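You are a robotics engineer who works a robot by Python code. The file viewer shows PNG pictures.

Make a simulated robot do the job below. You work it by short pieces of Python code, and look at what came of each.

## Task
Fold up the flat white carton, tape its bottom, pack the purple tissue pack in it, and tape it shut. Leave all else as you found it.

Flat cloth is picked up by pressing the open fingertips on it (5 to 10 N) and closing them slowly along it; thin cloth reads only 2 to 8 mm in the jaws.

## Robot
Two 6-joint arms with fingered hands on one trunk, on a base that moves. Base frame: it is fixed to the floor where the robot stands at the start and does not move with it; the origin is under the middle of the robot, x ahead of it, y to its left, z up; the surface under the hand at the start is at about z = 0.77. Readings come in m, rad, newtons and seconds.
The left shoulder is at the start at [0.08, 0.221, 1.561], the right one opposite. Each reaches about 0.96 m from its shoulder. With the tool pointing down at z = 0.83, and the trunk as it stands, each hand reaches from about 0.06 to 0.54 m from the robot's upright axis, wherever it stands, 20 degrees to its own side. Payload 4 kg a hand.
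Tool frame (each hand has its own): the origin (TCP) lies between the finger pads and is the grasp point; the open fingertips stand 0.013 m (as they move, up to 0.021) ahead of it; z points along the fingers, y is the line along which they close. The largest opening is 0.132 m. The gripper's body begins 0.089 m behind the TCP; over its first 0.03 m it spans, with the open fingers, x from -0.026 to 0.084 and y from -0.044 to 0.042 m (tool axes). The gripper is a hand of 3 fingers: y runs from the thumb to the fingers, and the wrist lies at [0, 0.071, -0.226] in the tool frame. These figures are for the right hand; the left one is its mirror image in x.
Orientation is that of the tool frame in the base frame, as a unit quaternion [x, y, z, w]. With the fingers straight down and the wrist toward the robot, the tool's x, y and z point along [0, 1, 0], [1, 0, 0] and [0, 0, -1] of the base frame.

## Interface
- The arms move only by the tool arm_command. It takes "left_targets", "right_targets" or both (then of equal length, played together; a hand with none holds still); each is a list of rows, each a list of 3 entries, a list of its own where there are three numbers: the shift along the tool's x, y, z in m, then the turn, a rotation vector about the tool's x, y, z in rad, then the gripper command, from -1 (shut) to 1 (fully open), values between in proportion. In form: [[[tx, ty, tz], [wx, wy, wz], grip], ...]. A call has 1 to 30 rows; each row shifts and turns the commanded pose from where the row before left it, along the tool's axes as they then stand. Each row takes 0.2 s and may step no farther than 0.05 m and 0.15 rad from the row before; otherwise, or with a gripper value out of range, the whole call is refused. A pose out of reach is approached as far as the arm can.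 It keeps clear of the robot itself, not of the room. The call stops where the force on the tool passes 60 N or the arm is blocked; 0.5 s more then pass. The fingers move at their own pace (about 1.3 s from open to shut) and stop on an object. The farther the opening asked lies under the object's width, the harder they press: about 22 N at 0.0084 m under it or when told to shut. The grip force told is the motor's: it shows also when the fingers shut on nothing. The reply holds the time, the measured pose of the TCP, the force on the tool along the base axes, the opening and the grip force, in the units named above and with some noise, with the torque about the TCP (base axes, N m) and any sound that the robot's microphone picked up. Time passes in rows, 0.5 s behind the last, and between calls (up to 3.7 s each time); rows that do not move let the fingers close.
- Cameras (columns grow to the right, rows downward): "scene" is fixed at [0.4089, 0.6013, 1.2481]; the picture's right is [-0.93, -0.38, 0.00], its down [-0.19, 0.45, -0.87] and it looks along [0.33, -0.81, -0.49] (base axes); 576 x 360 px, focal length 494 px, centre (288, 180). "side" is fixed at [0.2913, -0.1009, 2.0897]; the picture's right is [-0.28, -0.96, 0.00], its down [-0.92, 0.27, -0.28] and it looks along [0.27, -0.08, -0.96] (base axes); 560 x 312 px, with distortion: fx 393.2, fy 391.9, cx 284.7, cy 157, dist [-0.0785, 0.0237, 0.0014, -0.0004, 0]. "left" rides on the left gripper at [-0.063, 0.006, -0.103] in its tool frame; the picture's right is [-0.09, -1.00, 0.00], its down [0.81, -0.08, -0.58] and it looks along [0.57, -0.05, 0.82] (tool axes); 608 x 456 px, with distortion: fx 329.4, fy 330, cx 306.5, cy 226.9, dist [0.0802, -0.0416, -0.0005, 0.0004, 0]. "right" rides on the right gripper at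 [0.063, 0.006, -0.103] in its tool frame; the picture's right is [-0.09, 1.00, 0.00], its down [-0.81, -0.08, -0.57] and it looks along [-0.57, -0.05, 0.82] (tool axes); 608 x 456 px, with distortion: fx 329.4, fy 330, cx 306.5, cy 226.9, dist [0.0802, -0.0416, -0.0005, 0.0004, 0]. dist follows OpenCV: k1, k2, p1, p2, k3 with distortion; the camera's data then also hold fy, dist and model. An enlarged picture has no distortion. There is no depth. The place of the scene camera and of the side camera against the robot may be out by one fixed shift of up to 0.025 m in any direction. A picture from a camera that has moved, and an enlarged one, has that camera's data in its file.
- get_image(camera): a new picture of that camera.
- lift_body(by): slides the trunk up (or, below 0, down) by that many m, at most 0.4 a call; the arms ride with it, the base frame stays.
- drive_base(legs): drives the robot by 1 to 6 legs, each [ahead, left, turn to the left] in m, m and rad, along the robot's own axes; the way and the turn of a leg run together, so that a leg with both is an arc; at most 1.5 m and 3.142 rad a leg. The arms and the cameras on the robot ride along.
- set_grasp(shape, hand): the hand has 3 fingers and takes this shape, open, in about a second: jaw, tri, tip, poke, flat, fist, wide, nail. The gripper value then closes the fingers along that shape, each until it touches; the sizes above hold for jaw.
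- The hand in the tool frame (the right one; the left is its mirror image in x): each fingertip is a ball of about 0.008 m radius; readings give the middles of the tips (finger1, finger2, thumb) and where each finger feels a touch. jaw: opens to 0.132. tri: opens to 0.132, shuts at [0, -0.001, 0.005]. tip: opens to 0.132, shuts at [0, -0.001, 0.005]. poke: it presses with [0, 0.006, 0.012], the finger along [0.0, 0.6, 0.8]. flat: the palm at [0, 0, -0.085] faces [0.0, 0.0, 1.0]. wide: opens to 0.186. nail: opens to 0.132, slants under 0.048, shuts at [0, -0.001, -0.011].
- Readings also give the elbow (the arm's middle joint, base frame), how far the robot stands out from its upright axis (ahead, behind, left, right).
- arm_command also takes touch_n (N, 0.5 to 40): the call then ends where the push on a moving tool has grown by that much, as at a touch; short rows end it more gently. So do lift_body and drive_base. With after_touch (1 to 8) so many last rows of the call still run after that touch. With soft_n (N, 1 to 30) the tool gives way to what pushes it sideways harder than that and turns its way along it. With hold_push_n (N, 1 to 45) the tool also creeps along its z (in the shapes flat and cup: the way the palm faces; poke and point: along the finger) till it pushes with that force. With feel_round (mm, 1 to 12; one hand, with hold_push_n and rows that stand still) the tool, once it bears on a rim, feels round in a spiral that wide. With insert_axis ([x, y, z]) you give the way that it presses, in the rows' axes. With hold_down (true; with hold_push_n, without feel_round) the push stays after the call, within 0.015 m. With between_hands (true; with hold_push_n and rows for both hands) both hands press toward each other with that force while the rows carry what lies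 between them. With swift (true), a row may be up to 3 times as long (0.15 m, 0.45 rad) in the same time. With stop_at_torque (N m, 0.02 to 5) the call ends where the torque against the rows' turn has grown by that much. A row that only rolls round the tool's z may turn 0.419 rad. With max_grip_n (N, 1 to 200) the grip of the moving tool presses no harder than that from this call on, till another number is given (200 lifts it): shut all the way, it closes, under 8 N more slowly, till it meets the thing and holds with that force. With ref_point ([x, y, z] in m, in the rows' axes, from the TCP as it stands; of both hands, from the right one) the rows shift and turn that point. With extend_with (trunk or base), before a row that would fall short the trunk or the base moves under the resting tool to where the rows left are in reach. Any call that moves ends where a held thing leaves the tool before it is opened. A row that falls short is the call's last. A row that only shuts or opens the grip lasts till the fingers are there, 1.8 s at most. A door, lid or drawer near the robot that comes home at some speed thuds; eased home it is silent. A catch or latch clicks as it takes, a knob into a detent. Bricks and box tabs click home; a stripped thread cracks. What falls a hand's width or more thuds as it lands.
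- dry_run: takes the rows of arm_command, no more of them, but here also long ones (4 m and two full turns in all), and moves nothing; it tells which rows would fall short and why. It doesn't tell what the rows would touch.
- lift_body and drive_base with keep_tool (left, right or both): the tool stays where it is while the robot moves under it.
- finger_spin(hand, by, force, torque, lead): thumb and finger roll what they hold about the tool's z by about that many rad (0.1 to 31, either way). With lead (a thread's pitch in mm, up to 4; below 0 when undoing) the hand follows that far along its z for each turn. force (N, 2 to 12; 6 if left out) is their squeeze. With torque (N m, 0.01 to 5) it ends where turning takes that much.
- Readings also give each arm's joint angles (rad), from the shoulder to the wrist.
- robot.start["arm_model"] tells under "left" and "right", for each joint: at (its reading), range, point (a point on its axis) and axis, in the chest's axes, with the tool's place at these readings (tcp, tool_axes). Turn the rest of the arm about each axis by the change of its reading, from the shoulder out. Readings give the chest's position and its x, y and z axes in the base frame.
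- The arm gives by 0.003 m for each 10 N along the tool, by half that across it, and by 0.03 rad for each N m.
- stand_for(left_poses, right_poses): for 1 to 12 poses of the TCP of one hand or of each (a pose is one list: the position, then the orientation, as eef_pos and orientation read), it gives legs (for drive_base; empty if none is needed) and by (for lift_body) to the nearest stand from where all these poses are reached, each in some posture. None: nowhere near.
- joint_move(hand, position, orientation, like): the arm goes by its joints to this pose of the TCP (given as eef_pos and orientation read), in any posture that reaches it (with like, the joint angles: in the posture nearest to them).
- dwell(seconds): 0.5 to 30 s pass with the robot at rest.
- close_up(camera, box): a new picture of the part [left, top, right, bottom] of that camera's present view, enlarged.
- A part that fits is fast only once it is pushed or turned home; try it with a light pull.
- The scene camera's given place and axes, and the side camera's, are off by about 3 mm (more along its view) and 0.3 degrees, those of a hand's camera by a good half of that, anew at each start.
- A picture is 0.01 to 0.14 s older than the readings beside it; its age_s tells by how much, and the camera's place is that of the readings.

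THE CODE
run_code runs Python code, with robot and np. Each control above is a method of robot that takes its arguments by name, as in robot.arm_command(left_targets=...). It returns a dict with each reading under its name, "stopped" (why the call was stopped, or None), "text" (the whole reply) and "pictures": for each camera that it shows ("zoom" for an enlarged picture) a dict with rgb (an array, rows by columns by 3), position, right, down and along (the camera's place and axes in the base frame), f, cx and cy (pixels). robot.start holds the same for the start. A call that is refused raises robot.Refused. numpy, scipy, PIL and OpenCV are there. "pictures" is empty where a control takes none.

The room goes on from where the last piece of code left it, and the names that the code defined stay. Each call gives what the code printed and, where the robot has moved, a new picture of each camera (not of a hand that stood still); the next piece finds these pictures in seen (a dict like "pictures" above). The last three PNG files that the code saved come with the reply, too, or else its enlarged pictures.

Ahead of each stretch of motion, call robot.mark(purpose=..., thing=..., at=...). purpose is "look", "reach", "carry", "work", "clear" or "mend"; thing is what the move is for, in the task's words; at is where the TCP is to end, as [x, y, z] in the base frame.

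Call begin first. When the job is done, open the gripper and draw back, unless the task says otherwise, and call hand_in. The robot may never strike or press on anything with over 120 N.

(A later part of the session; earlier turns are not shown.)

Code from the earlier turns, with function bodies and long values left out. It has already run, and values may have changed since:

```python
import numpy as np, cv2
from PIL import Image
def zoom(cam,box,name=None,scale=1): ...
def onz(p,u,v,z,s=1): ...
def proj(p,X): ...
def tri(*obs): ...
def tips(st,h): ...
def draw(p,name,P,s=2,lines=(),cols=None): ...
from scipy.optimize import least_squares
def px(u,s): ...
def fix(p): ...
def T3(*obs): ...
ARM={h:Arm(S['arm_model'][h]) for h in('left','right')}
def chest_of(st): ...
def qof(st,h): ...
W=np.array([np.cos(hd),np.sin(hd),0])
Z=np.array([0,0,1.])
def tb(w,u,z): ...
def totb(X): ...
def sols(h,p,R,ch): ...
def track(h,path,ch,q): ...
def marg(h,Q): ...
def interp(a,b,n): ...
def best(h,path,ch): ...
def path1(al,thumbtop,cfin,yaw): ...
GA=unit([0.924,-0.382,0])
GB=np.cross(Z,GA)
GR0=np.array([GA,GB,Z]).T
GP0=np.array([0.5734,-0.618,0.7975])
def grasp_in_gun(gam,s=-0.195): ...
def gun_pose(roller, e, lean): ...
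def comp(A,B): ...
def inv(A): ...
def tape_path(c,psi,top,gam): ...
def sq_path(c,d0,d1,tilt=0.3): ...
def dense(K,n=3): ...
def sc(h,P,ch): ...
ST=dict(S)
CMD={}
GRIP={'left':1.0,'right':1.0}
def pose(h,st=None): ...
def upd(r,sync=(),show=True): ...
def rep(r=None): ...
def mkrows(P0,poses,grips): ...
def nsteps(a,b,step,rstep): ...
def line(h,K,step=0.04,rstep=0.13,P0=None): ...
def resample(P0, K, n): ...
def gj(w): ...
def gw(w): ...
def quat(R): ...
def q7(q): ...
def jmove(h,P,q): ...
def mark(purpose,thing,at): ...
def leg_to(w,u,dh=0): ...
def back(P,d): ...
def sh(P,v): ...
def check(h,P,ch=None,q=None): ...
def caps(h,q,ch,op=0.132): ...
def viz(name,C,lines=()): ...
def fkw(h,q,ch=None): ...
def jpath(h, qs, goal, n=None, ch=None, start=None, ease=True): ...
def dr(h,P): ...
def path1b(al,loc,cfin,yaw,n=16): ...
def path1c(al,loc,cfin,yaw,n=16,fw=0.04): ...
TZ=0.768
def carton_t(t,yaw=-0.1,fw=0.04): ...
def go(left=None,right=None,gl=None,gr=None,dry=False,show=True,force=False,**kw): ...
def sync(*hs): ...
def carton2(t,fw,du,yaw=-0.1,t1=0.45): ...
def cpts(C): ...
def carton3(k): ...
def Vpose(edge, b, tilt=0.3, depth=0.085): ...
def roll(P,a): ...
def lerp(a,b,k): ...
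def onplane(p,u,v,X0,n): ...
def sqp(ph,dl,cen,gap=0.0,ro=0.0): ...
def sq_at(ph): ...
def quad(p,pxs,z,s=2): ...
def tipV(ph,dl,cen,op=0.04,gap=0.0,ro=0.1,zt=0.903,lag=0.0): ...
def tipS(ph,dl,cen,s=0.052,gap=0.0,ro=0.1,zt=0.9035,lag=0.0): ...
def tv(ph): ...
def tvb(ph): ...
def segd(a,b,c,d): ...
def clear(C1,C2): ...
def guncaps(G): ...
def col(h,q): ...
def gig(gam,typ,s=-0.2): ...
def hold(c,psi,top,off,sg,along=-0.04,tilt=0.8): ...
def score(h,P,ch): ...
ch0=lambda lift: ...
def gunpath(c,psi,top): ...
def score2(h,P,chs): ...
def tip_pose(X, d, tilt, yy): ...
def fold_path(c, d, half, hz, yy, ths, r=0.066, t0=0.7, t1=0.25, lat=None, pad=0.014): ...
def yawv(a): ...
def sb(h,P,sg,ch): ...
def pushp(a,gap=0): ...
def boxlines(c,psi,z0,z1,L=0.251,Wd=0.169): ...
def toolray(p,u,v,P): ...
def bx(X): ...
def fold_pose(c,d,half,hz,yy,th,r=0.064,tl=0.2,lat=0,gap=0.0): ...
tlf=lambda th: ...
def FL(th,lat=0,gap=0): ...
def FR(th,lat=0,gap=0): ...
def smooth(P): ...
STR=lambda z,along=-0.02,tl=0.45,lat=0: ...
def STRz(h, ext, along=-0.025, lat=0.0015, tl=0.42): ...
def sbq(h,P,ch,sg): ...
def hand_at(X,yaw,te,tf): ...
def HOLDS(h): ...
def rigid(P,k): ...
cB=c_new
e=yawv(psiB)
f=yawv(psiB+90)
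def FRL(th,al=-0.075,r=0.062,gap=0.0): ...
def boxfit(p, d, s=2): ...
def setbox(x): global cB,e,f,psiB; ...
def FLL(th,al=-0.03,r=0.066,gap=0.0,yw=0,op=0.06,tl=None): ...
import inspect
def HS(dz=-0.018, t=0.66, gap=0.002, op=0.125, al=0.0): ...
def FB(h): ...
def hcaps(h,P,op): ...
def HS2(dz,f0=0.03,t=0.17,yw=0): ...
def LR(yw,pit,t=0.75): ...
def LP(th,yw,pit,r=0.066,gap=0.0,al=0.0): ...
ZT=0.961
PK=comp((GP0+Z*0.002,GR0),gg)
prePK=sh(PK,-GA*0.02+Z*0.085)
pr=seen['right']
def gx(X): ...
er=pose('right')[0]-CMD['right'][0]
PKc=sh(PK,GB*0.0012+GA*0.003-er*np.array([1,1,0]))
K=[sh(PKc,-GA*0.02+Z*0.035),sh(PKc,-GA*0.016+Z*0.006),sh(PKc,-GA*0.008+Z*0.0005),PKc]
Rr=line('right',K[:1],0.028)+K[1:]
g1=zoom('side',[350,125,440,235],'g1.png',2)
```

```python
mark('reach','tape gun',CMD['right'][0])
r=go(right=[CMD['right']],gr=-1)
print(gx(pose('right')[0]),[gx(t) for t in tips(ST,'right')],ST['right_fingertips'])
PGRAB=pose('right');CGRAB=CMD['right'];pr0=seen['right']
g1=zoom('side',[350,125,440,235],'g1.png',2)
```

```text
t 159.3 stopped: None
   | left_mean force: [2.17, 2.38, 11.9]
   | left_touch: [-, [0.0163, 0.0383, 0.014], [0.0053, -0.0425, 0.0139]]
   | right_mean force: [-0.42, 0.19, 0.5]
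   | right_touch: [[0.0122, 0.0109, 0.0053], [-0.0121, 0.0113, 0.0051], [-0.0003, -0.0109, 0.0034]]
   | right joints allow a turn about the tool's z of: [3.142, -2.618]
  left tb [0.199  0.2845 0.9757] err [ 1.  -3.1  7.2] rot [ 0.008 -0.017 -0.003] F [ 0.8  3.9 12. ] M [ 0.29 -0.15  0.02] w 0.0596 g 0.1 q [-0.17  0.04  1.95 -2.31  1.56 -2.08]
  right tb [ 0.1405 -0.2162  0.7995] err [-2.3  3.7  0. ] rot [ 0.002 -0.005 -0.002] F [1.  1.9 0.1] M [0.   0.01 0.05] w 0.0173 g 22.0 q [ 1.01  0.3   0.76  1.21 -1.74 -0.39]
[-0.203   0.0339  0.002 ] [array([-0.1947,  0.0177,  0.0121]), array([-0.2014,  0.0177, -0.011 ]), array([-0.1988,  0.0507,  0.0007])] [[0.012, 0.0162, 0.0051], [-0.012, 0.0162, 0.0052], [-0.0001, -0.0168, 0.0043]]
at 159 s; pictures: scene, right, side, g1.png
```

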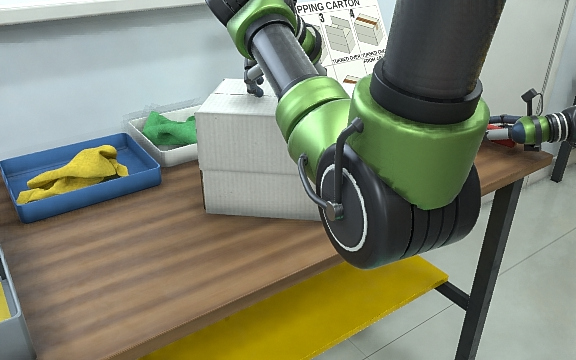

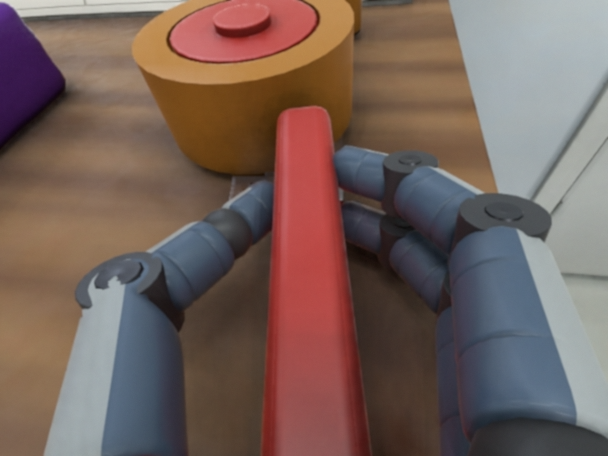

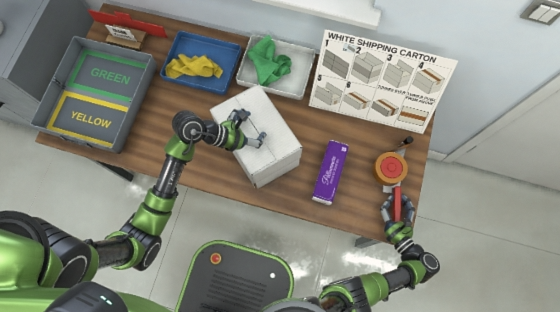

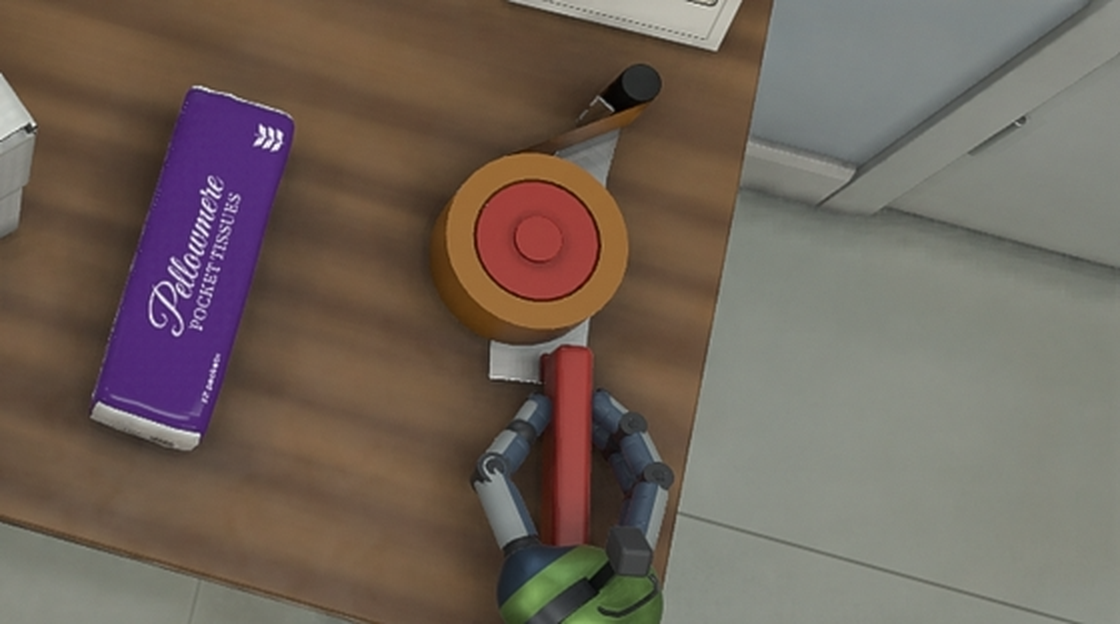

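```python
X,_=tri((pr0,241,15),(fix(g1),px(539,2),px(238,2)));print('hub',gx(X))
G0=(GP0+GA*0.005+GB*0.0008,GR0);gg=comp(inv(G0),PGRAB);print(gg[0].round(4),gg[1].round(3))
piv=G0[0]+GA*0.012;piv[2]=TZ
def GPV(th,up=0,bk=0):
    R=rv(GB*np.radians(th));return piv+R@(G0[0]-piv)+Z*up-GA*bk,R@G0[1]
ofs=CGRAB[0]-PGRAB[0];dR=CGRAB[1]@PGRAB[1].T
ch=chest_of(ST);qR=qof(ST,'right')
PV=[comp(GPV(th,0.002*min(th/7,1)+0.025*max(0,(th-30)/30)**2,0.02*max(0,(th-30)/30)**2),gg) for th in (3,9,16,23,30,37,44,51,58)]
PV=[(p+ofs*(1-i/9),R) for i,(p,R) in enumerate(PV)]
Q=check('right',PV);print(Q.round(2));print([totb(p).round(3) for p,R in PV[::4]])
for dl in(0.08,0.10,0.12):
    c2=(ch[0]+Z*dl,ch[1]);S=sh(PV[-1],Z*dl);c0=np.r_[cB[:2],0]
    A0=comp(gun_pose(c0+e*0.165+Z*(ZT+0.035),e,0),gg);A1=comp(gun_pose(c0+e*0.165+Z*(ZT-0.045),e,0),gg)
    qa=[q for q in sols('right',*A0,c2) if q[4]<0 and q[5]>0]
    print(dl,[q.round(2) for q in qa])
    if qa:
        JP=jpath('right',[Q[-1],qa[0]],A0,ch=c2,start=S);Q2=check('right',JP+line('right',[A1],P0=A0),c2,Q[-1]);print(len(JP),min(col('right',q) for q in Q2))
        print([totb(comp(P,inv(gg))[0]).round(2).tolist() for P in JP[::2]])
```

```text
hub [-0.0999  0.0602  0.0283]
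[-0.208   0.0331  0.002 ] [[ 0.281 -0.002  0.96 ]
 [-0.001 -1.    -0.002]
 [ 0.96  -0.001 -0.281]]
right margins [ 0.87  1.35  0.48  1.67 -0.11  1.91] maxstep 0.22 end [ 0.57  0.63  1.29  0.8  -2.12  1.09]
[[ 1.    0.27  0.88  1.2  -1.75 -0.27]
 [ 0.97  0.22  1.11  1.16 -1.78 -0.05]
 [ 0.92  0.2   1.27  1.11 -1.81  0.17]
 [ 0.86  0.22  1.38  1.05 -1.84  0.37]
 [ 0.8   0.27  1.44  1.   -1.89  0.55]
 [ 0.74  0.34  1.46  0.94 -1.94  0.72]
 [ 0.68  0.42  1.44  0.89 -2.    0.86]
 [ 0.62  0.52  1.38  0.84 -2.06  0.99]
 [ 0.57  0.63  1.29  0.8  -2.12  1.09]]
[array([ 0.145, -0.22 ,  0.812]), array([ 0.186, -0.21 ,  0.907]), array([ 0.252, -0.197,  0.995])]
0.08 [array([-0.45,  1.09,  0.78,  0.48, -1.31,  2.86])]
right margins [ 1.39  1.07  0.24  2.09 -0.04  0.14] maxstep 0.14 end [-0.45  1.05  0.64  0.51 -1.14  2.77]
16 0.3216589971488788
[[0.38, -0.19, 0.9], [0.4, -0.14, 0.9], [0.4, -0.07, 0.91], [0.4, 0.01, 0.92], [0.39, 0.09, 0.94], [0.38, 0.18, 0.95], [0.35, 0.27, 0.97], [0.33, 0.36, 0.99]]
0.1 [array([-0.45,  1.07,  0.76,  0.49, -1.27,  2.84])]
right margins [ 1.39  1.09  0.18  2.09 -0.03  0.16] maxstep 0.15 end [-0.45  1.05  0.58  0.53 -1.09  2.73]
15 0.3218474593599141
[[0.38, -0.19, 0.91], [0.4, -0.13, 0.92], [0.4, -0.06, 0.93], [0.4, 0.03, 0.94], [0.39, 0.12, 0.95], [0.37, 0.21, 0.96], [0.34, 0.31, 0.98], [0.31, 0.41, 1.0]]
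0.12 [array([-0.45,  1.06,  0.73,  0.49, -1.23,  2.82])]
right margins [ 1.39  1.1   0.09  2.09 -0.03  0.18] maxstep 0.15 end [-0.45  1.06  0.49  0.55 -1.03  2.69]
15 0.3216590167552094
[[0.38, -0.19, 0.93], [0.4, -0.13, 0.93], [0.41, -0.05, 0.94], [0.4, 0.03, 0.95], [0.39, 0.12, 0.96], [0.37, 0.21, 0.97], [0.34, 0.31, 0.98], [0.31, 0.41, 1.0]]
at 159 s; pictures: none, as the robot has not moved
```

```python
PV=[comp(GPV(th,up,bk),gg) for th,up,bk in ((3,.001,0),(9,.002,0),(16,.002,0),(23,.003,0),(30,.006,.002),(36,.014,.006),(40,.026,.012))]
PV=[(p+ofs*(1-i/9),R) for i,(p,R) in enumerate(PV)]
Q=check('right',PV)
mark('carry','tape gun',PV[-1][0])
r=go(right=PV)
print(ST['right_fingertips'])
pr1=seen['right']
g1=zoom('side',[350,125,440,235],'g1.png',2)
```

```text
right margins [ 0.87  1.35  0.48  1.67 -0.01  2.17] maxstep 0.22 end [ 0.73  0.37  1.53  0.94 -2.02  0.83]
t 161.3 stopped: None
   | left_touch: [-, [0.0157, 0.0389, 0.0137], [0.0047, -0.0433, 0.0141]]
   | right_touch: [[0.0111, 0.0116, 0.0049], [-0.0118, 0.0116, 0.0046], [-0.0006, -0.0108, 0.0041]]
   | right joints allow a turn about the tool's z of: [2.094, 0.0]
  left tb [0.199  0.284  0.9756] err [ 1.  -3.7  7.1] rot [ 0.005 -0.017 -0.003] F [ 1.   2.5 11.6] M [ 0.23 -0.12 -0.01] w 0.0596 g 0.1 q [-0.17  0.04  1.95 -2.3   1.56 -2.08]
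  right tb [ 0.1965 -0.2053  0.9598] err [-3.6  1.8  0.3] rot [-0.004 -0.    -0.009] F [ 0.6  0.5 -4.6] M [-0.11  0.24 -0.01] w 0.0177 g 21.7 q [ 0.73  0.34  1.56  0.95 -2.02  0.84]
[[0.012, 0.0162, 0.0051], [-0.012, 0.0162, 0.0052], [-0.0001, -0.0168, 0.0043]]
at 161 s; pictures: scene, right, side, g1.png
```

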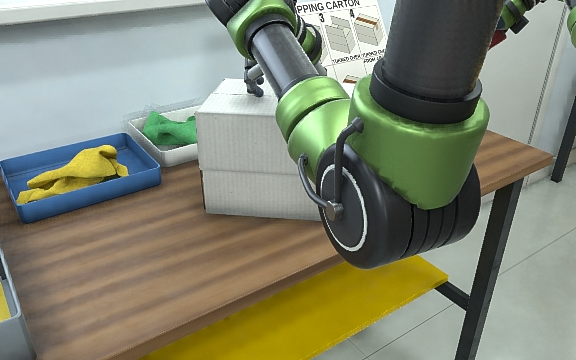

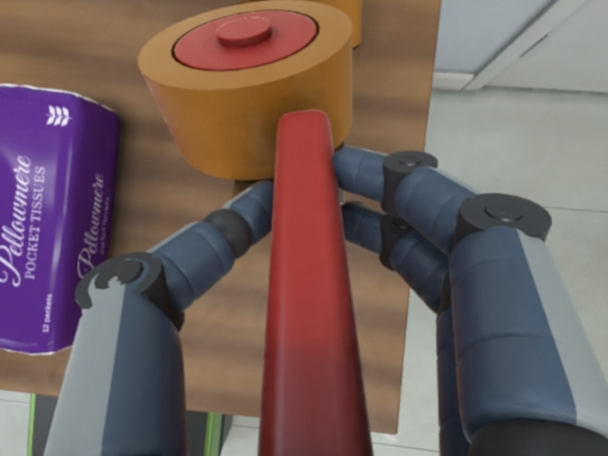

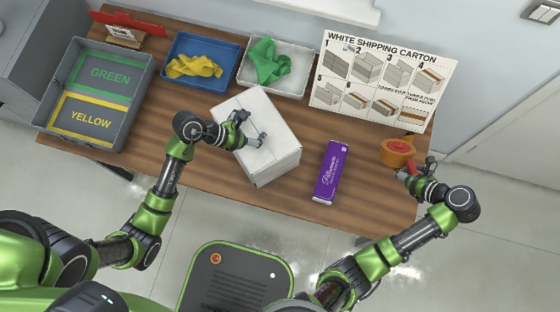

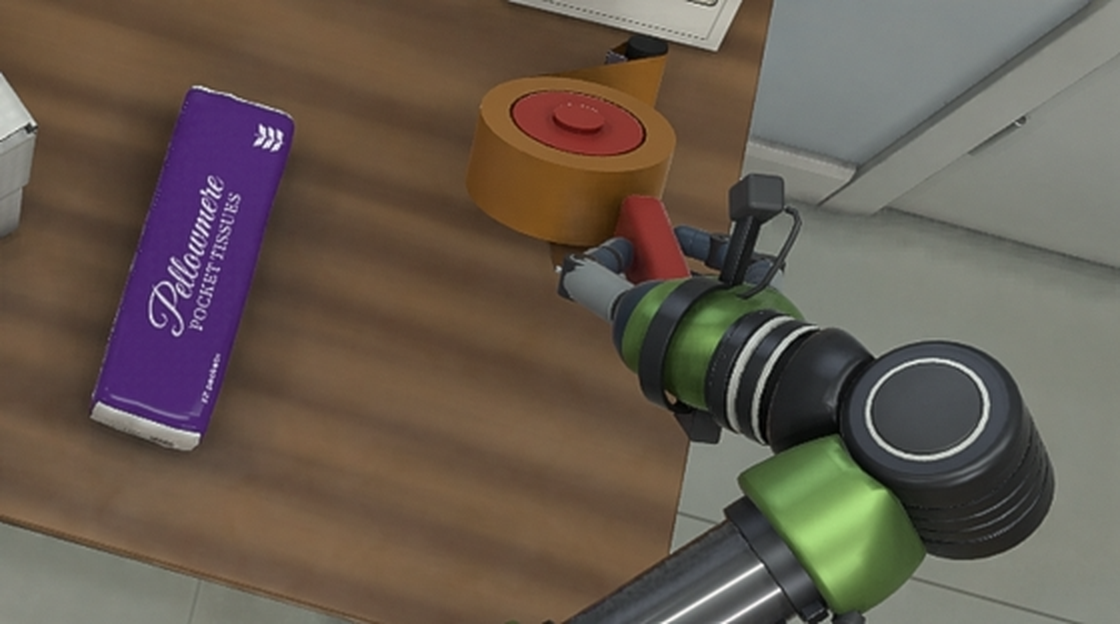

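```python
mark('carry','tape gun',CMD['right'][0]+Z*0.08)
Lb=pose('left');print(bx(Lb[0]),bx(CMD['left'][0]))
r=robot.lift_body(by=0.08,keep_tool='left');upd(r)
CMD['right']=sh(CMD['right'],Z*0.08)
for h in ARM: print(h,FB(h),[bx(t).round(4) for t in tips(ST,h)],(pose(h)[0]-CMD[h][0]).round(4))
print(ST['chest position'])
print(robot.dry_run(left_targets=[[[0,0,0],[0,0,0],GRIP['left']]],right_targets=[[[0,0,0],[0,0,0],-1]])['text'])
```

```text
[ 0.0005 -0.0007  0.9756] [0.0026 0.0025 0.9685]
t 163.3 stopped: None
   | left_touch: [-, [0.0156, 0.0376, 0.0149], [0.0057, -0.0434, 0.0141]]
   | right_touch: [[0.0112, 0.0114, 0.0053], [-0.0121, 0.0111, 0.0047], [0.0006, -0.0108, 0.0032]]
  left tb [0.1983 0.2829 0.975 ] err [ 0.3 -4.8  6.5] rot [ 0.005 -0.017 -0.003] F [-1.2  1.6 12.2] M [ 0.16 -0.07 -0.04] w 0.0605 g 0.1 q [-0.17  0.    1.76 -2.29  1.41 -2.25]
  right tb [ 0.1976 -0.2065  1.0372] err [-2.5  0.6 77.7] rot [-0.003 -0.004 -0.007] F [ 0.  -0.8 -4.2] M [-0.16  0.24 -0.02] w 0.0175 g 21.9 q [ 0.73  0.34  1.57  0.95 -2.02  0.84]
left (array([ 0.5,  2. , 12.2]), array([ 0.06, -0.17, -0.04])) [array([ 0.0381, -0.0054,  0.9831]), array([0.0367, 0.0119, 0.9665]), array([-0.0392, -0.0102,  0.9677])] [-0.0023 -0.0042  0.0065]
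right (array([-0.6, -0.6, -4.2]), array([ 0.08,  0.28, -0.02])) [array([-0.3668, -0.3465,  1.0397]), array([-0.3823, -0.3341,  1.0263]), array([-0.3543, -0.3142,  1.0335])] [-0.0018  0.0019 -0.0023]
[0.2285, 0.1611, 1.4905]
every row is in reach
left fingertips at the last pose, as now bent (base frame): [[0.755, -0.111, 0.978], [0.748, -0.095, 0.961], [0.681, -0.137, 0.964]]
right fingertips at the last pose, as now bent (base frame): [[0.458, -0.55, 1.041], [0.44, -0.542, 1.027], [0.462, -0.515, 1.035]]
at 163 s; pictures: scene, right, side
```

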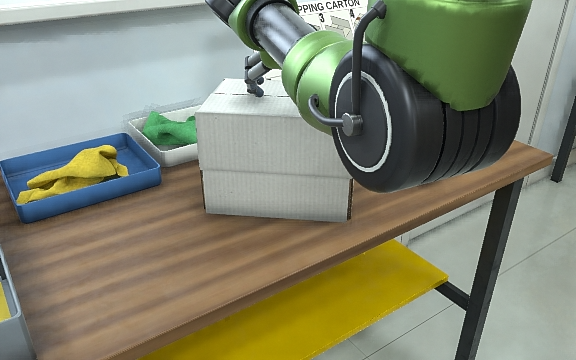

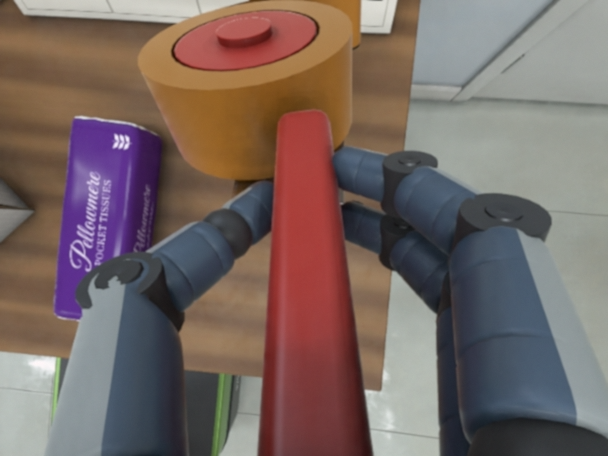

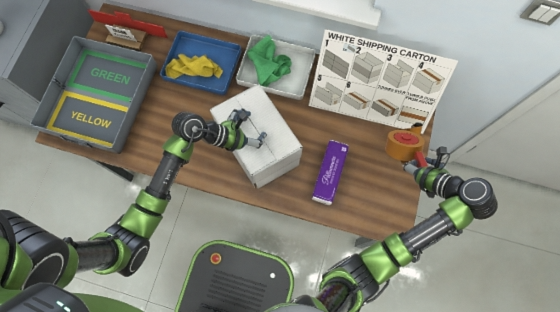

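```python
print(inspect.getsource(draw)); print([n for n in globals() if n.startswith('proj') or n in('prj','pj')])
def redmask(rgb):
    a=rgb.astype(float);a=cv2.GaussianBlur(a,(0,0),0.8)
    return ((a[...,0]>1.55*a[...,1])&(a[...,2]>0.72*a[...,1])&(a[...,0]>45)).astype(np.uint8)
def gfeat(p):
    m=redmask(p['rgb']);n,lab,st,ce=cv2.connectedComponentsWithStats(m)
    hi=max(range(1,n),key=lambda i:st[i,4]*(st[i,1]+st[i,3]>400));H=lab==hi
    ds=[i for i in range(1,n) if i!=hi and st[i,4]>400 and st[i,1]<150];D=np.isin(lab,ds)
    ys,xs=np.nonzero(D);F=[xs.min(),xs.max(),ys.max()]
    for v in(140,440):
        r=[np.nonzero(H[k])[0] for k in range(v-3,v+4)];F+=[np.mean([x.min() for x in r]),np.mean([x.max() for x in r])]
    F.append(np.nonzero(H.any(1))[0].min());return np.array(F,float)
for p in(pr0,pr1,seen['right']): print(gfeat(p))
Image.fromarray(np.hstack([redmask(pr0['rgb']),redmask(seen['right']['rgb'])])*255).save('m.png')
```

```text
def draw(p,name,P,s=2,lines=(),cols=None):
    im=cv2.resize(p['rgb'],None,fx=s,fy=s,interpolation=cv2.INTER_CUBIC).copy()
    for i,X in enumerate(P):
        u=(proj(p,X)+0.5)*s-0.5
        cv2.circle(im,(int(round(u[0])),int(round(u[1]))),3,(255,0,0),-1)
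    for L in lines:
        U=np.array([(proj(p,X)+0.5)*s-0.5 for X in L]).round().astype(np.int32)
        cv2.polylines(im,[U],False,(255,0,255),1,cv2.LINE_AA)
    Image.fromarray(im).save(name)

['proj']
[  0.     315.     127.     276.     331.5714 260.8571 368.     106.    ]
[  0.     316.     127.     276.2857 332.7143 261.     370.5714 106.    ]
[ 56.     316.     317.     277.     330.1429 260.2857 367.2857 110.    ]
at 163 s; pictures: m.png
```

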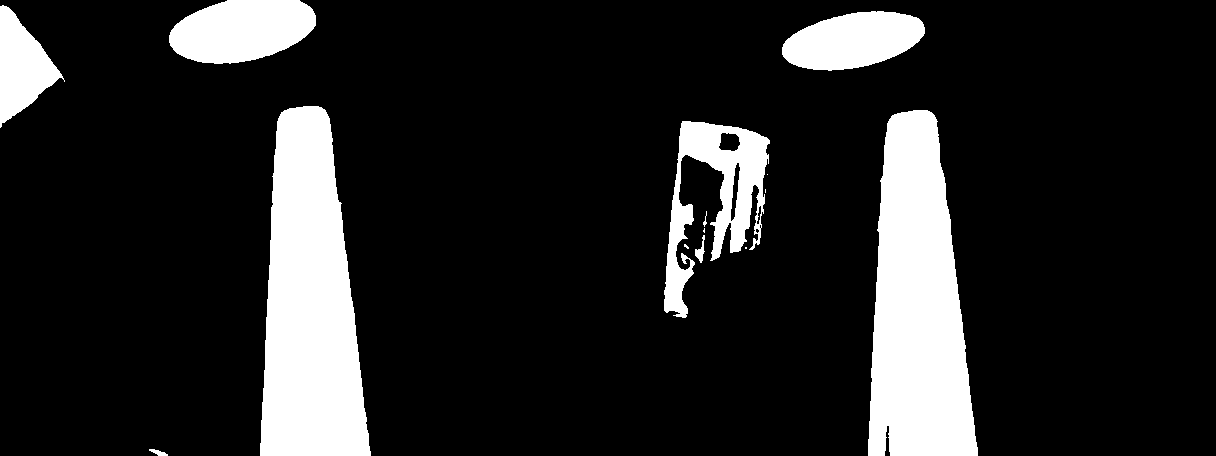

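```python
def redmask(rgb):
    a=cv2.GaussianBlur(rgb.astype(float),(0,0),0.8)
    return ((a[...,0]>1.5*a[...,1])&(a[...,2]>0.72*a[...,1])&(a[...,0]>1.3*a[...,2])&(a[...,0]>45)).astype(np.uint8)
pref=pr1;F0=gfeat(pref);print(F0)
CAMT={k:(PGRAB[1].T@(np.array(pref[k])-(PGRAB[0] if k=='position' else 0))) for k in('position','right','down','along')}
camT=dict(pref);camT.update(CAMT)
GT0=comp(inv(PGRAB),G0)
def GTx(x):
    R=rv(x[:3]);c=np.array([0,0,0.005]);return c+R@(GT0[0]-c)+R@GT0[1][:,0]*x[3]+np.array([x[4],x[5],0]),R@GT0[1]
_t=np.linspace(0,2*np.pi,90)
def gpred(x):
    G=GTx(x);pj=lambda A:np.array([proj(camT,G[0]+G[1]@a) for a in A])
    U=pj([[-0.105+0.037*np.cos(t),0.060+0.037*np.sin(t),0.0255] for t in _t]);F=[U[:,0].min(),U[:,0].max(),U[:,1].max()]
    A=np.linspace(-0.168,-0.285,14);El=pj([[a,0.0432,0.0125] for a in A]);Er=pj([[a,0.0230,0.0125] for a in A])
    for v in(140,440): F+=[np.interp(v,El[:,1],El[:,0]),np.interp(v,Er[:,1],Er[:,0])]
    F.append(pj([[-0.169,0.033,0.0145]])[0,1]);return np.array(F)
FP0=gpred(np.zeros(6));print(FP0.round(1))
def gunfit(p=None,show=True):
    p=p or robot.get_image(camera='right')['pictures']['right'];F=gfeat(p)
    r=least_squares(lambda x:np.r_[gpred(x)-FP0-(F-F0),x[3]/0.003,x[4]/0.002,x[5]/0.0015],np.zeros(6),diff_step=None,x_scale=[.01]*3+[.001]*3)
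    G=GTx(r.x)
    if show: print('in-hand rot deg',np.degrees(r.x[:3]).round(1),'shift mm',(r.x[3:]*1e3).round(1),'res',np.abs(r.fun[:8]).max().round(1),'roller in tool',G[0].round(4))
    return G
GT=gunfit(seen['right']);print(GT0[0].round(4))
ch=chest_of(ST);qR=qof(ST,'right');gg=inv(GT);c0=np.r_[cB[:2],0]
A0=comp(gun_pose(c0+e*0.16+Z*(ZT+0.03),e,0),gg)
qa=[q for q in sols('right',*A0,ch) if q[4]<0 and q[5]>0][0];print(qa.round(2),qR.round(2))
JP=jpath('right',[qR,qa],A0,ch=ch);Q2=check('right',JP);print(len(JP))
for P in JP: G=comp(P,GT);print(totb(G[0]).round(3),bx(G[0]).round(3),'roll',totb(G[0]+G[1]@[-.105,.06,0]).round(3))
```

```text
[169.     316.      63.     276.2857 332.8571 260.4286 371.5714 106.    ]
[166.  317.1  58.6 276.2 329.5 262.  365.1 112.1]
in-hand rot deg [-0.6 -0.3 -1.2] shift mm [ 2.5 -2.8 -0.1] res 1.1 roller in tool [0.0541 0.0334 0.2026]
[0.0566 0.0327 0.2002]
[-0.45  1.06  0.84  0.46 -1.31  2.89] [ 0.73  0.34  1.57  0.95 -2.02  0.84]
right margins [1.25 1.1  0.44 1.96 0.06 0.11] maxstep 0.18 end [-0.45  1.06  0.84  0.46 -1.31  2.89]
16
[ 0.379 -0.199  0.883] [-0.241 -0.456  0.883] roll [ 0.301 -0.148  0.961]
[ 0.392 -0.178  0.873] [-0.216 -0.452  0.873] roll [ 0.327 -0.121  0.958]
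[ 0.401 -0.15   0.869] [-0.189 -0.44   0.869] roll [ 0.349 -0.09   0.96 ]
[ 0.407 -0.118  0.87 ] [-0.161 -0.423  0.87 ] roll [ 0.366 -0.055  0.965]
[ 0.41  -0.082  0.874] [-0.133 -0.402  0.874] roll [ 0.379 -0.018  0.972]
[ 0.411 -0.044  0.88 ] [-0.104 -0.377  0.88 ] roll [0.389 0.022 0.98 ]
[ 0.409 -0.004  0.888] [-0.075 -0.348  0.888] roll [0.396 0.062 0.989]
[0.405 0.039 0.897] [-0.046 -0.317  0.897] roll [0.399 0.104 0.999]
[0.399 0.082 0.907] [-0.018 -0.284  0.907] roll [0.401 0.146 1.01 ]
[0.39  0.127 0.918] [ 0.01  -0.248  0.918] roll [0.399 0.189 1.021]
[0.381 0.172 0.929] [ 0.038 -0.211  0.929] roll [0.396 0.233 1.032]
[0.369 0.218 0.94 ] [ 0.064 -0.172  0.94 ] roll [0.39  0.276 1.044]
[0.355 0.264 0.952] [ 0.09  -0.131  0.952] roll [0.381 0.319 1.057]
[0.34  0.311 0.965] [ 0.114 -0.088  0.965] roll [0.371 0.363 1.069]
[0.323 0.357 0.978] [ 0.138 -0.045  0.978] roll [0.359 0.406 1.083]
[0.305 0.404 0.991] [ 0.16  -0.     0.991] roll [0.345 0.448 1.096]
at 163 s; pictures: none, as the robot has not moved
```

```python
A0=comp(gun_pose(c0+e*0.155+Z*(ZT+0.02),e,0),gg)
JP=jpath('right',[qR,qa],A0,ch=ch,n=16)
t=np.arange(1,17)/16
JP2=[sh(P,-W*0.035*np.sin(np.pi*min(k*1.15,1))+Z*0.055*np.sin(np.pi*k**1.7)) for P,k in zip(JP,t)]
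A1=comp(gun_pose(c0+e*0.158+Z*(ZT-0.048),e,0),gg)
JP2[-1]=sh(JP2[-1],e*0.006)
Rr=resample(CMD['right'],JP2,18)+line('right',[A1],0.025,P0=JP2[-1])
Q2=check('right',Rr);print(len(Rr),Q2[:,4].round(2),Q2[:,2].round(2),Q2[:,5].round(2))
CL=caps('left',qof(ST,'left'),ch,0.06)
for P,q in zip(Rr,Q2):
    G=comp(P,GT);print(totb(G[0]).round(3),bx(G[0]).round(3),round(clear(CL,caps('right',q,ch,0.02)+guncaps(G)),3))
print(dr('right',Rr))
```

```text
right margins [1.23 1.11 0.33 1.95 0.04 0.13] maxstep 0.19 end [-0.45  1.    0.73  0.49 -1.17  2.8 ]
21 [-1.97 -1.92 -1.89 -1.86 -1.83 -1.81 -1.78 -1.76 -1.74 -1.71 -1.68 -1.64 -1.6  -1.55 -1.48 -1.42 -1.37 -1.29 -1.25 -1.21 -1.17] [1.5  1.47 1.45 1.44 1.43 1.42 1.41 1.39 1.36 1.33 1.28 1.23 1.17 1.1  1.02 0.95 0.9  0.82 0.8  0.77 0.73] [1.01 1.19 1.37 1.53 1.67 1.81 1.94 2.05 2.16 2.26 2.36 2.44 2.53 2.6  2.67 2.74 2.82 2.88 2.86 2.83 2.8 ]
[ 0.369 -0.201  0.886] [-0.249 -0.451  0.886] 0.322
[ 0.375 -0.182  0.877] [-0.23  -0.442  0.877] 0.322
[ 0.378 -0.157  0.876] [-0.209 -0.427  0.876] 0.309
[ 0.379 -0.128  0.881] [-0.188 -0.409  0.881] 0.287
[ 0.378 -0.098  0.889] [-0.166 -0.388  0.889] 0.265
[ 0.376 -0.066  0.899] [-0.143 -0.366  0.899] 0.244
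[ 0.374 -0.033  0.911] [-0.12  -0.342  0.911] 0.225
[0.371 0.001 0.924] [-0.096 -0.317  0.924] 0.209
[0.369 0.037 0.937] [-0.071 -0.292  0.937] 0.197
[0.365 0.073 0.949] [-0.046 -0.265  0.949] 0.18
[0.362 0.111 0.961] [-0.02  -0.238  0.961] 0.163
[0.358 0.15  0.971] [ 0.007 -0.209  0.971] 0.149
[0.354 0.191 0.98 ] [ 0.034 -0.179  0.98 ] 0.129
[0.349 0.232 0.985] [ 0.062 -0.147  0.985] 0.103
[0.343 0.275 0.988] [ 0.09  -0.114  0.988] 0.084
[0.333 0.318 0.988] [ 0.115 -0.078  0.988] 0.073
[0.318 0.361 0.985] [ 0.137 -0.038  0.985] 0.077
[0.305 0.404 0.981] [ 0.161 -0.     0.981] 0.1
[0.305 0.404 0.958] [ 0.16  -0.     0.958] 0.101
[0.304 0.403 0.936] [ 0.159 -0.     0.936] 0.105
[0.303 0.402 0.913] [ 0.158 -0.     0.913] 0.112
every row is in reach
at 163 s; pictures: scene, side
```

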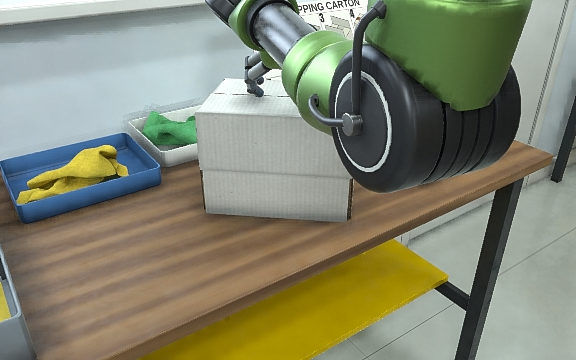

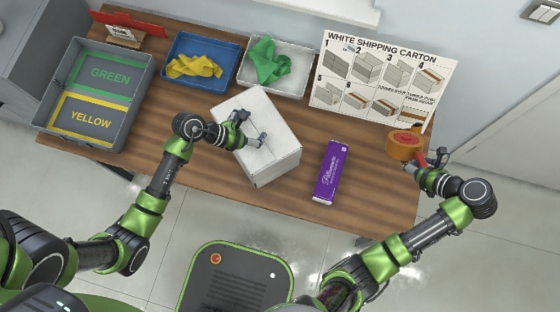

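```python
bump=np.interp(np.arange(21),[9,13,16,18],[0,0.009,0.009,0])
Rr=[sh(P,Z*b) for P,b in zip(Rr,bump)]
mark('carry','tape gun',Rr[-1][0])
r=go(right=Rr)
GT=gunfit();G=comp(pose('right'),GT);print('roller',bx(G[0]).round(4),(G[1].T@np.array([e,f,Z]).T).round(3))
for h in ARM: print(h,FB(h))
a1=zoom('side',[170,50,330,185],'a1.png',2)
a2=zoom('scene',[90,0,330,190],'a2.png',2)
```

```text
t 168.1 stopped: None
   | left_touch: [-, [0.0163, 0.0384, 0.0137], [0.005, -0.0421, 0.0138]]
   | right_touch: [[0.0122, 0.0109, 0.0051], [-0.0121, 0.0106, 0.0051], [-0.0003, -0.0109, 0.0041]]
   | right joints allow a turn about the tool's z of: [0.0, -0.524]
  left tb [0.1993 0.2859 0.9764] err [ 1.2 -1.8  7.9] rot [ 0.004 -0.016 -0.005] F [-1.1 -0.2 12.2] M [ 0.19 -0.11 -0.02] w 0.0589 g 0.1 q [-0.17  0.    1.77 -2.29  1.41 -2.25]
  right tb [0.3308 0.4252 1.1202] err [ 2.1  1.7 -2.5] rot [ 0.001 -0.016 -0.011] F [ 0.3 -0.6 -3.3] M [-0.11  0.07  0.02] w 0.0175 g 22.4 q [-0.45  0.96  0.82  0.47 -1.18  2.83]
in-hand rot deg [ 1.4 60.4  2.1] shift mm [  6.7 -31.5  -3. ] res 63.0 roller in tool [0.172  0.0318 0.0549]
roller [ 0.158  -0.1552  1.0212] [[-0.032 -0.877 -0.479]
 [ 0.997 -0.061  0.046]
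 [-0.069 -0.476  0.876]]
left (array([-0.9,  0.7, 12.2]), array([ 0.04, -0.21, -0.02]))
right (array([-0.3, -0.6, -3.3]), array([-0.02,  0.13,  0.02]))
at 168 s; pictures: scene, right, side, a1.png, a2.png
```

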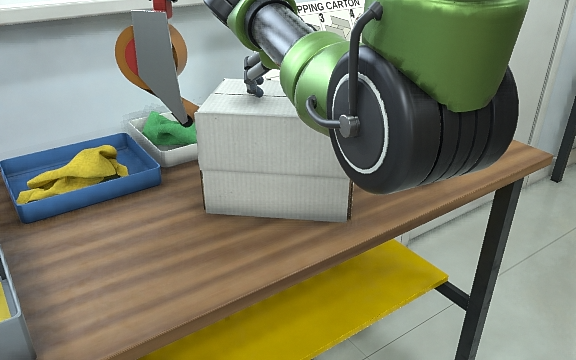

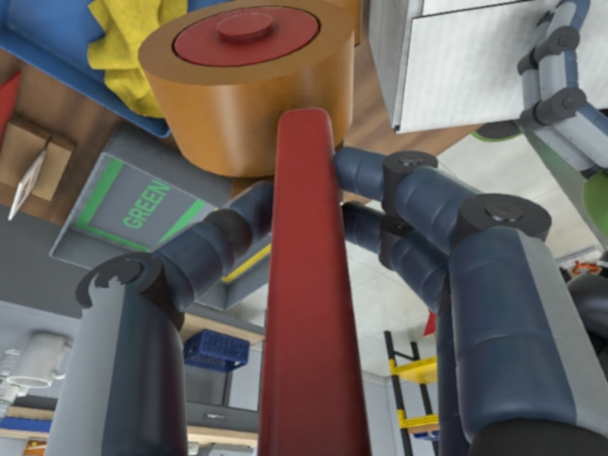

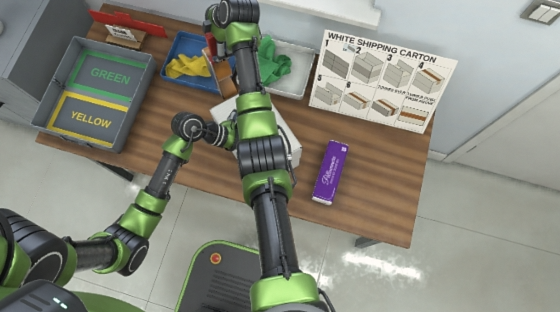

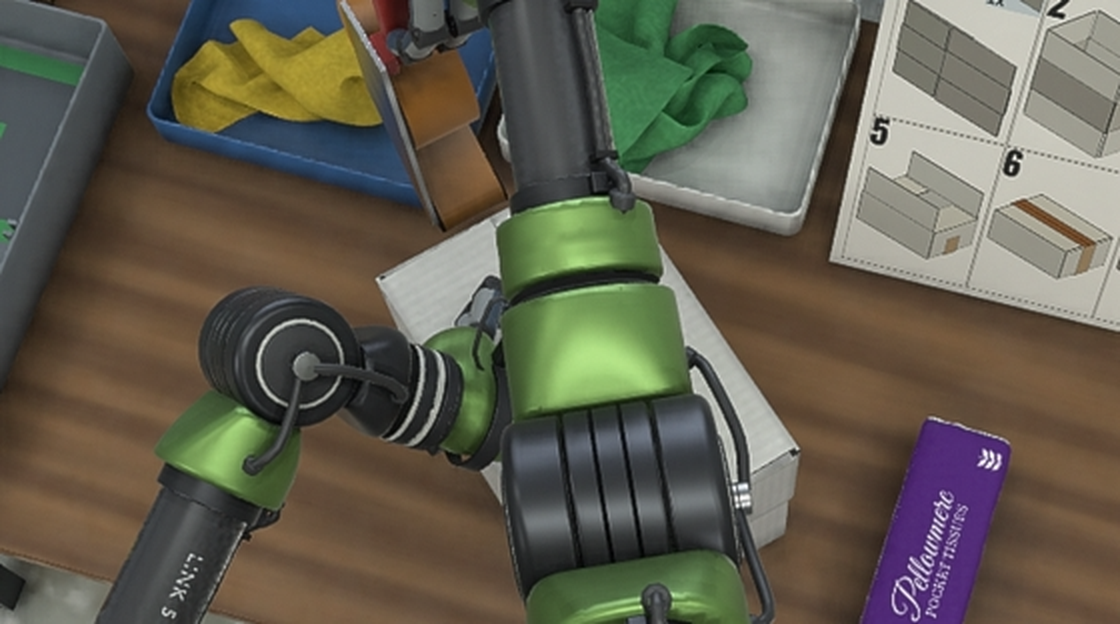

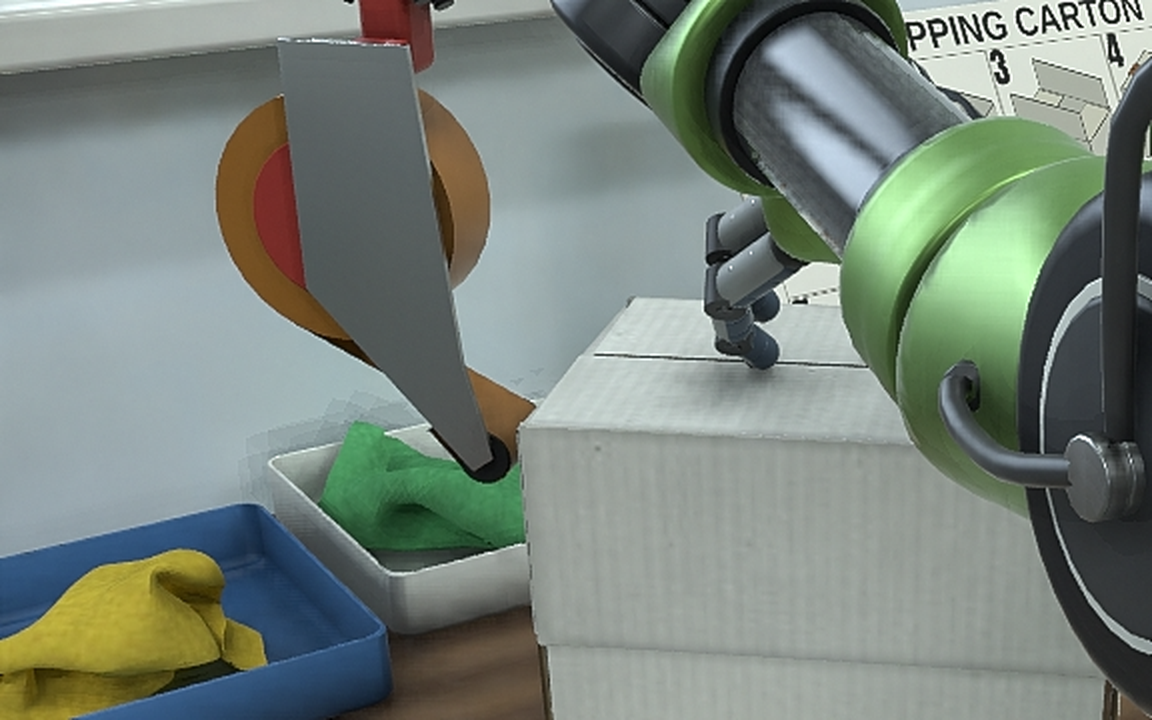

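```python
def gfeat(p):
    m=redmask(p['rgb']);m[:,:110]=0;m[:,420:]=0;n,lab,st,ce=cv2.connectedComponentsWithStats(m)
    hi=max(range(1,n),key=lambda i:st[i,4]*(st[i,1]+st[i,3]>400));H=lab==hi
    di=max([i for i in range(1,n) if i!=hi and st[i,1]<110],key=lambda i:st[i,4]);D=lab==di
    ys,xs=np.nonzero(D);F=[xs.min(),xs.max(),ys.max()]
    for v in(140,440):
        r=[np.nonzero(H[k])[0] for k in range(v-3,v+4)];F+=[np.mean([x.min() for x in r]),np.mean([x.max() for x in r])]
    F.append(np.nonzero(H.any(1))[0].min());return np.array(F,float)
print(gfeat(seen['right']),F0)
def gunnow(p=None):
    global GT
    GT=gunfit(p);G=comp(pose('right'),GT);B=np.array([e,f,Z]);A=B@G[1]
    print('roller',bx(G[0]).round(4),'lean',np.degrees(np.arctan2(A[0,0],-A[2,0])).round(1),'axis',A[:,2].round(3));return G
G=gunnow(seen['right'])
def gunlines(G):
    t=np.linspace(0,2*np.pi,25);g=lambda A:[G[0]+G[1]@a for a in A]
    return [g([[0.012*np.cos(k),0.012*np.sin(k),z] for k in t]) for z in(-.026,.026)]+[g([[-.105+0.0545*np.cos(k),.06+0.0545*np.sin(k),z] for k in t]) for z in(-.024,.024)]+[g([[-.011,.026,-.025],[-.011,.026,.025]])]
def toplines(): 
    c=np.r_[cB[:2],ZT];return [[c+e*a*.1255+f*b*.0855 for a,b in((1,1),(1,-1),(-1,-1),(-1,1),(1,1))],[c+e*.1255,c-e*.1255]]
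b1=zoom('side',[215,60,275,125]);b2=zoom('scene',[150,70,240,150])
draw(fix(b1),'b1.png',[],2,gunlines(G)+toplines());draw(fix(b2),'b2.png',[],2,gunlines(G)+toplines())
print(bx(T3((a1,441,227,2),(a2,483,464,2))[0]))
```

```text
[173.     317.      65.     278.     330.     260.     366.4286 107.    ] [169.     316.      63.     276.2857 332.8571 260.4286 371.5714 106.    ]
in-hand rot deg [-0.4  0.4 -0.1] shift mm [ 3.7 -2.7 -0.3] res 2.0 roller in tool [0.0565 0.0337 0.203 ]
roller [ 0.1628 -0.0046  0.909 ] lean 0.5 axis [-0.031 -0.999  0.025]
Traceback (most recent call last):
  File "code126", line 21, in <module>
    draw(fix(b1),'b1.png',[],2,gunlines(G)+toplines());draw(fix(b2),'b2.png',[],2,gunlines(G)+toplines())
         ~~~^^^^
  File "code7", line 32, in fix
    c=camname(p)
  File "code7", line 11, in camname
    if np.linalg.norm(np.array(p['position'])-S['pictures'][c]['position'])<1e-3: return c
                                              ~^^^^^^^^^^^^
TypeError: tuple indices must be integers or slices, not str
at 168 s; pictures: 293_zoom.png, 294_zoom.png
```

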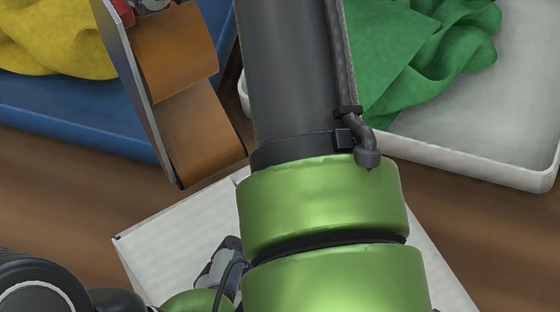

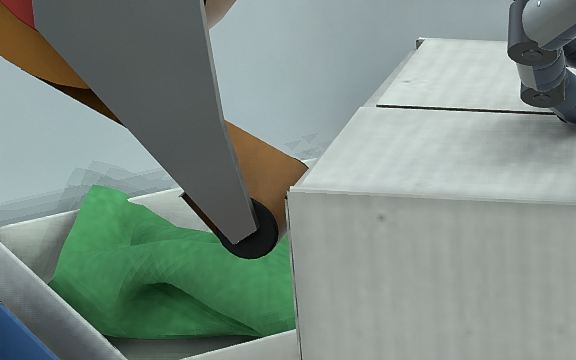

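```python
S=robot.start
draw(fix(b1),'b1.png',[],2,gunlines(G)+toplines());draw(fix(b2),'b2.png',[],2,gunlines(G)+toplines())
print(bx(T3((a1,441,227,2),(a2,483,464,2))[0]))
```

```text
[0.1622 0.0254 0.9147]
at 168 s; pictures: b1.png, b2.png
```

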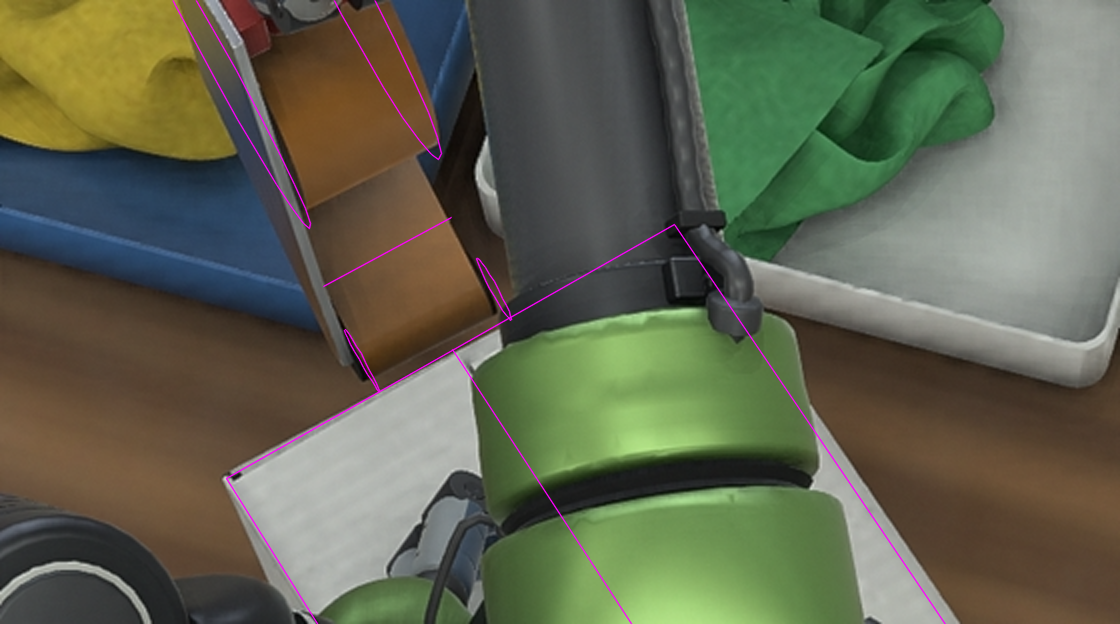

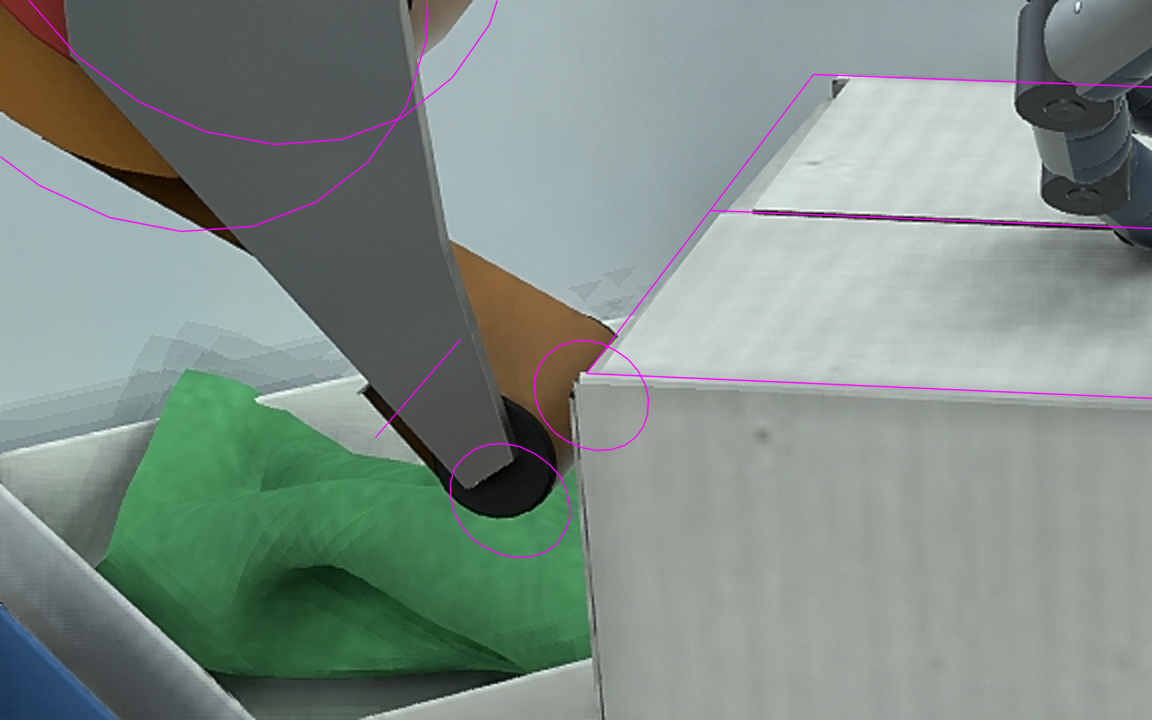

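```python
GCOR=np.array([-0.009,0.001,-0.002])
def gunnow(p=None):
    global GT
    G_=gunfit(p);GT=(G_[0]+G_[1]@GCOR,G_[1]);G=comp(pose('right'),GT);B=np.array([e,f,Z]);A=B@G[1]
    print('roller',bx(G[0]).round(4),'lean',np.degrees(np.arctan2(A[0,0],-A[2,0])).round(1),'axis',A[:,2].round(3));return G
G=gunnow(seen['right'])
R0=CMD['right'];Rr=[sh(R0,-e*0.010-Z*0.005+f*0.001),sh(R0,-e*0.020-Z*0.007+f*0.002)]+[sh(R0,-e*(0.020+0.004*k)-Z*0.007+f*0.002) for k in range(1,6)]
check('right',Rr)
mark('work','tape on the bottom of the carton',Rr[-1][0])
r=go(right=Rr,touch_n=3.5)
G=gunnow()
for h in ARM: print(h,FB(h))
b2=zoom('scene',[150,70,240,150]);draw(fix(b2),'b2.png',[],2,gunlines(G)[:2])
b3=zoom('right',[310,0,450,140],'b3.png',1)
```

```text
in-hand rot deg [-0.4  0.4 -0.1] shift mm [ 3.7 -2.7 -0.3] res 2.0 roller in tool [0.0565 0.0337 0.203 ]
roller [ 0.1638 -0.0024  0.918 ] lean 0.5 axis [-0.031 -0.999  0.025]
right margins [1.43 1.22 0.44 2.37 0.7  0.15] maxstep 0.08 end [-0.42  0.83  1.05  0.48 -1.3   2.85]
t 170.5 stopped: None
   | left_touch: [-, [0.0157, 0.0389, 0.0152], [0.0047, -0.0438, 0.0142]]
   | right_touch: [[0.0114, 0.0104, 0.0048], [-0.012, 0.0111, 0.0047], [0.0001, -0.0115, 0.0039]]
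   | right joints allow a turn about the tool's z of: [0.0, -1.047]
  left tb [0.1994 0.2861 0.9766] err [ 1.3 -1.6  8.1] rot [ 0.005 -0.015 -0.   ] F [-2.7  0.8 13. ] M [ 0.25 -0.09  0.04] w 0.0603 g 0.1 q [-0.18  0.    1.77 -2.29  1.4  -2.25]
  right tb [0.3028 0.3979 1.117 ] err [2.2 3.  1.3] rot [ 0.008 -0.013 -0.01 ] F [ 1.   1.6 -4.1] M [ 0.22 -0.2  -0.01] w 0.0176 g 21.1 q [-0.43  0.82  1.08  0.47 -1.29  2.87]
in-hand rot deg [ 2.8  1.6 -1.3] shift mm [ 5.3 -4.5 -0.3] res 2.1 roller in tool [0.06   0.0211 0.2048]
roller [ 0.1375 -0.0015  0.9122] lean 4.1 axis [-0.027 -0.999  0.039]
left (array([-1.3,  2.5, 13. ]), array([ 0.1 , -0.25,  0.04]))
right (array([ 1.9,  0.3, -4.1]), array([-0.  , -0.3 , -0.01]))
at 170 s; pictures: scene, right, side, b2.png, b3.png
```

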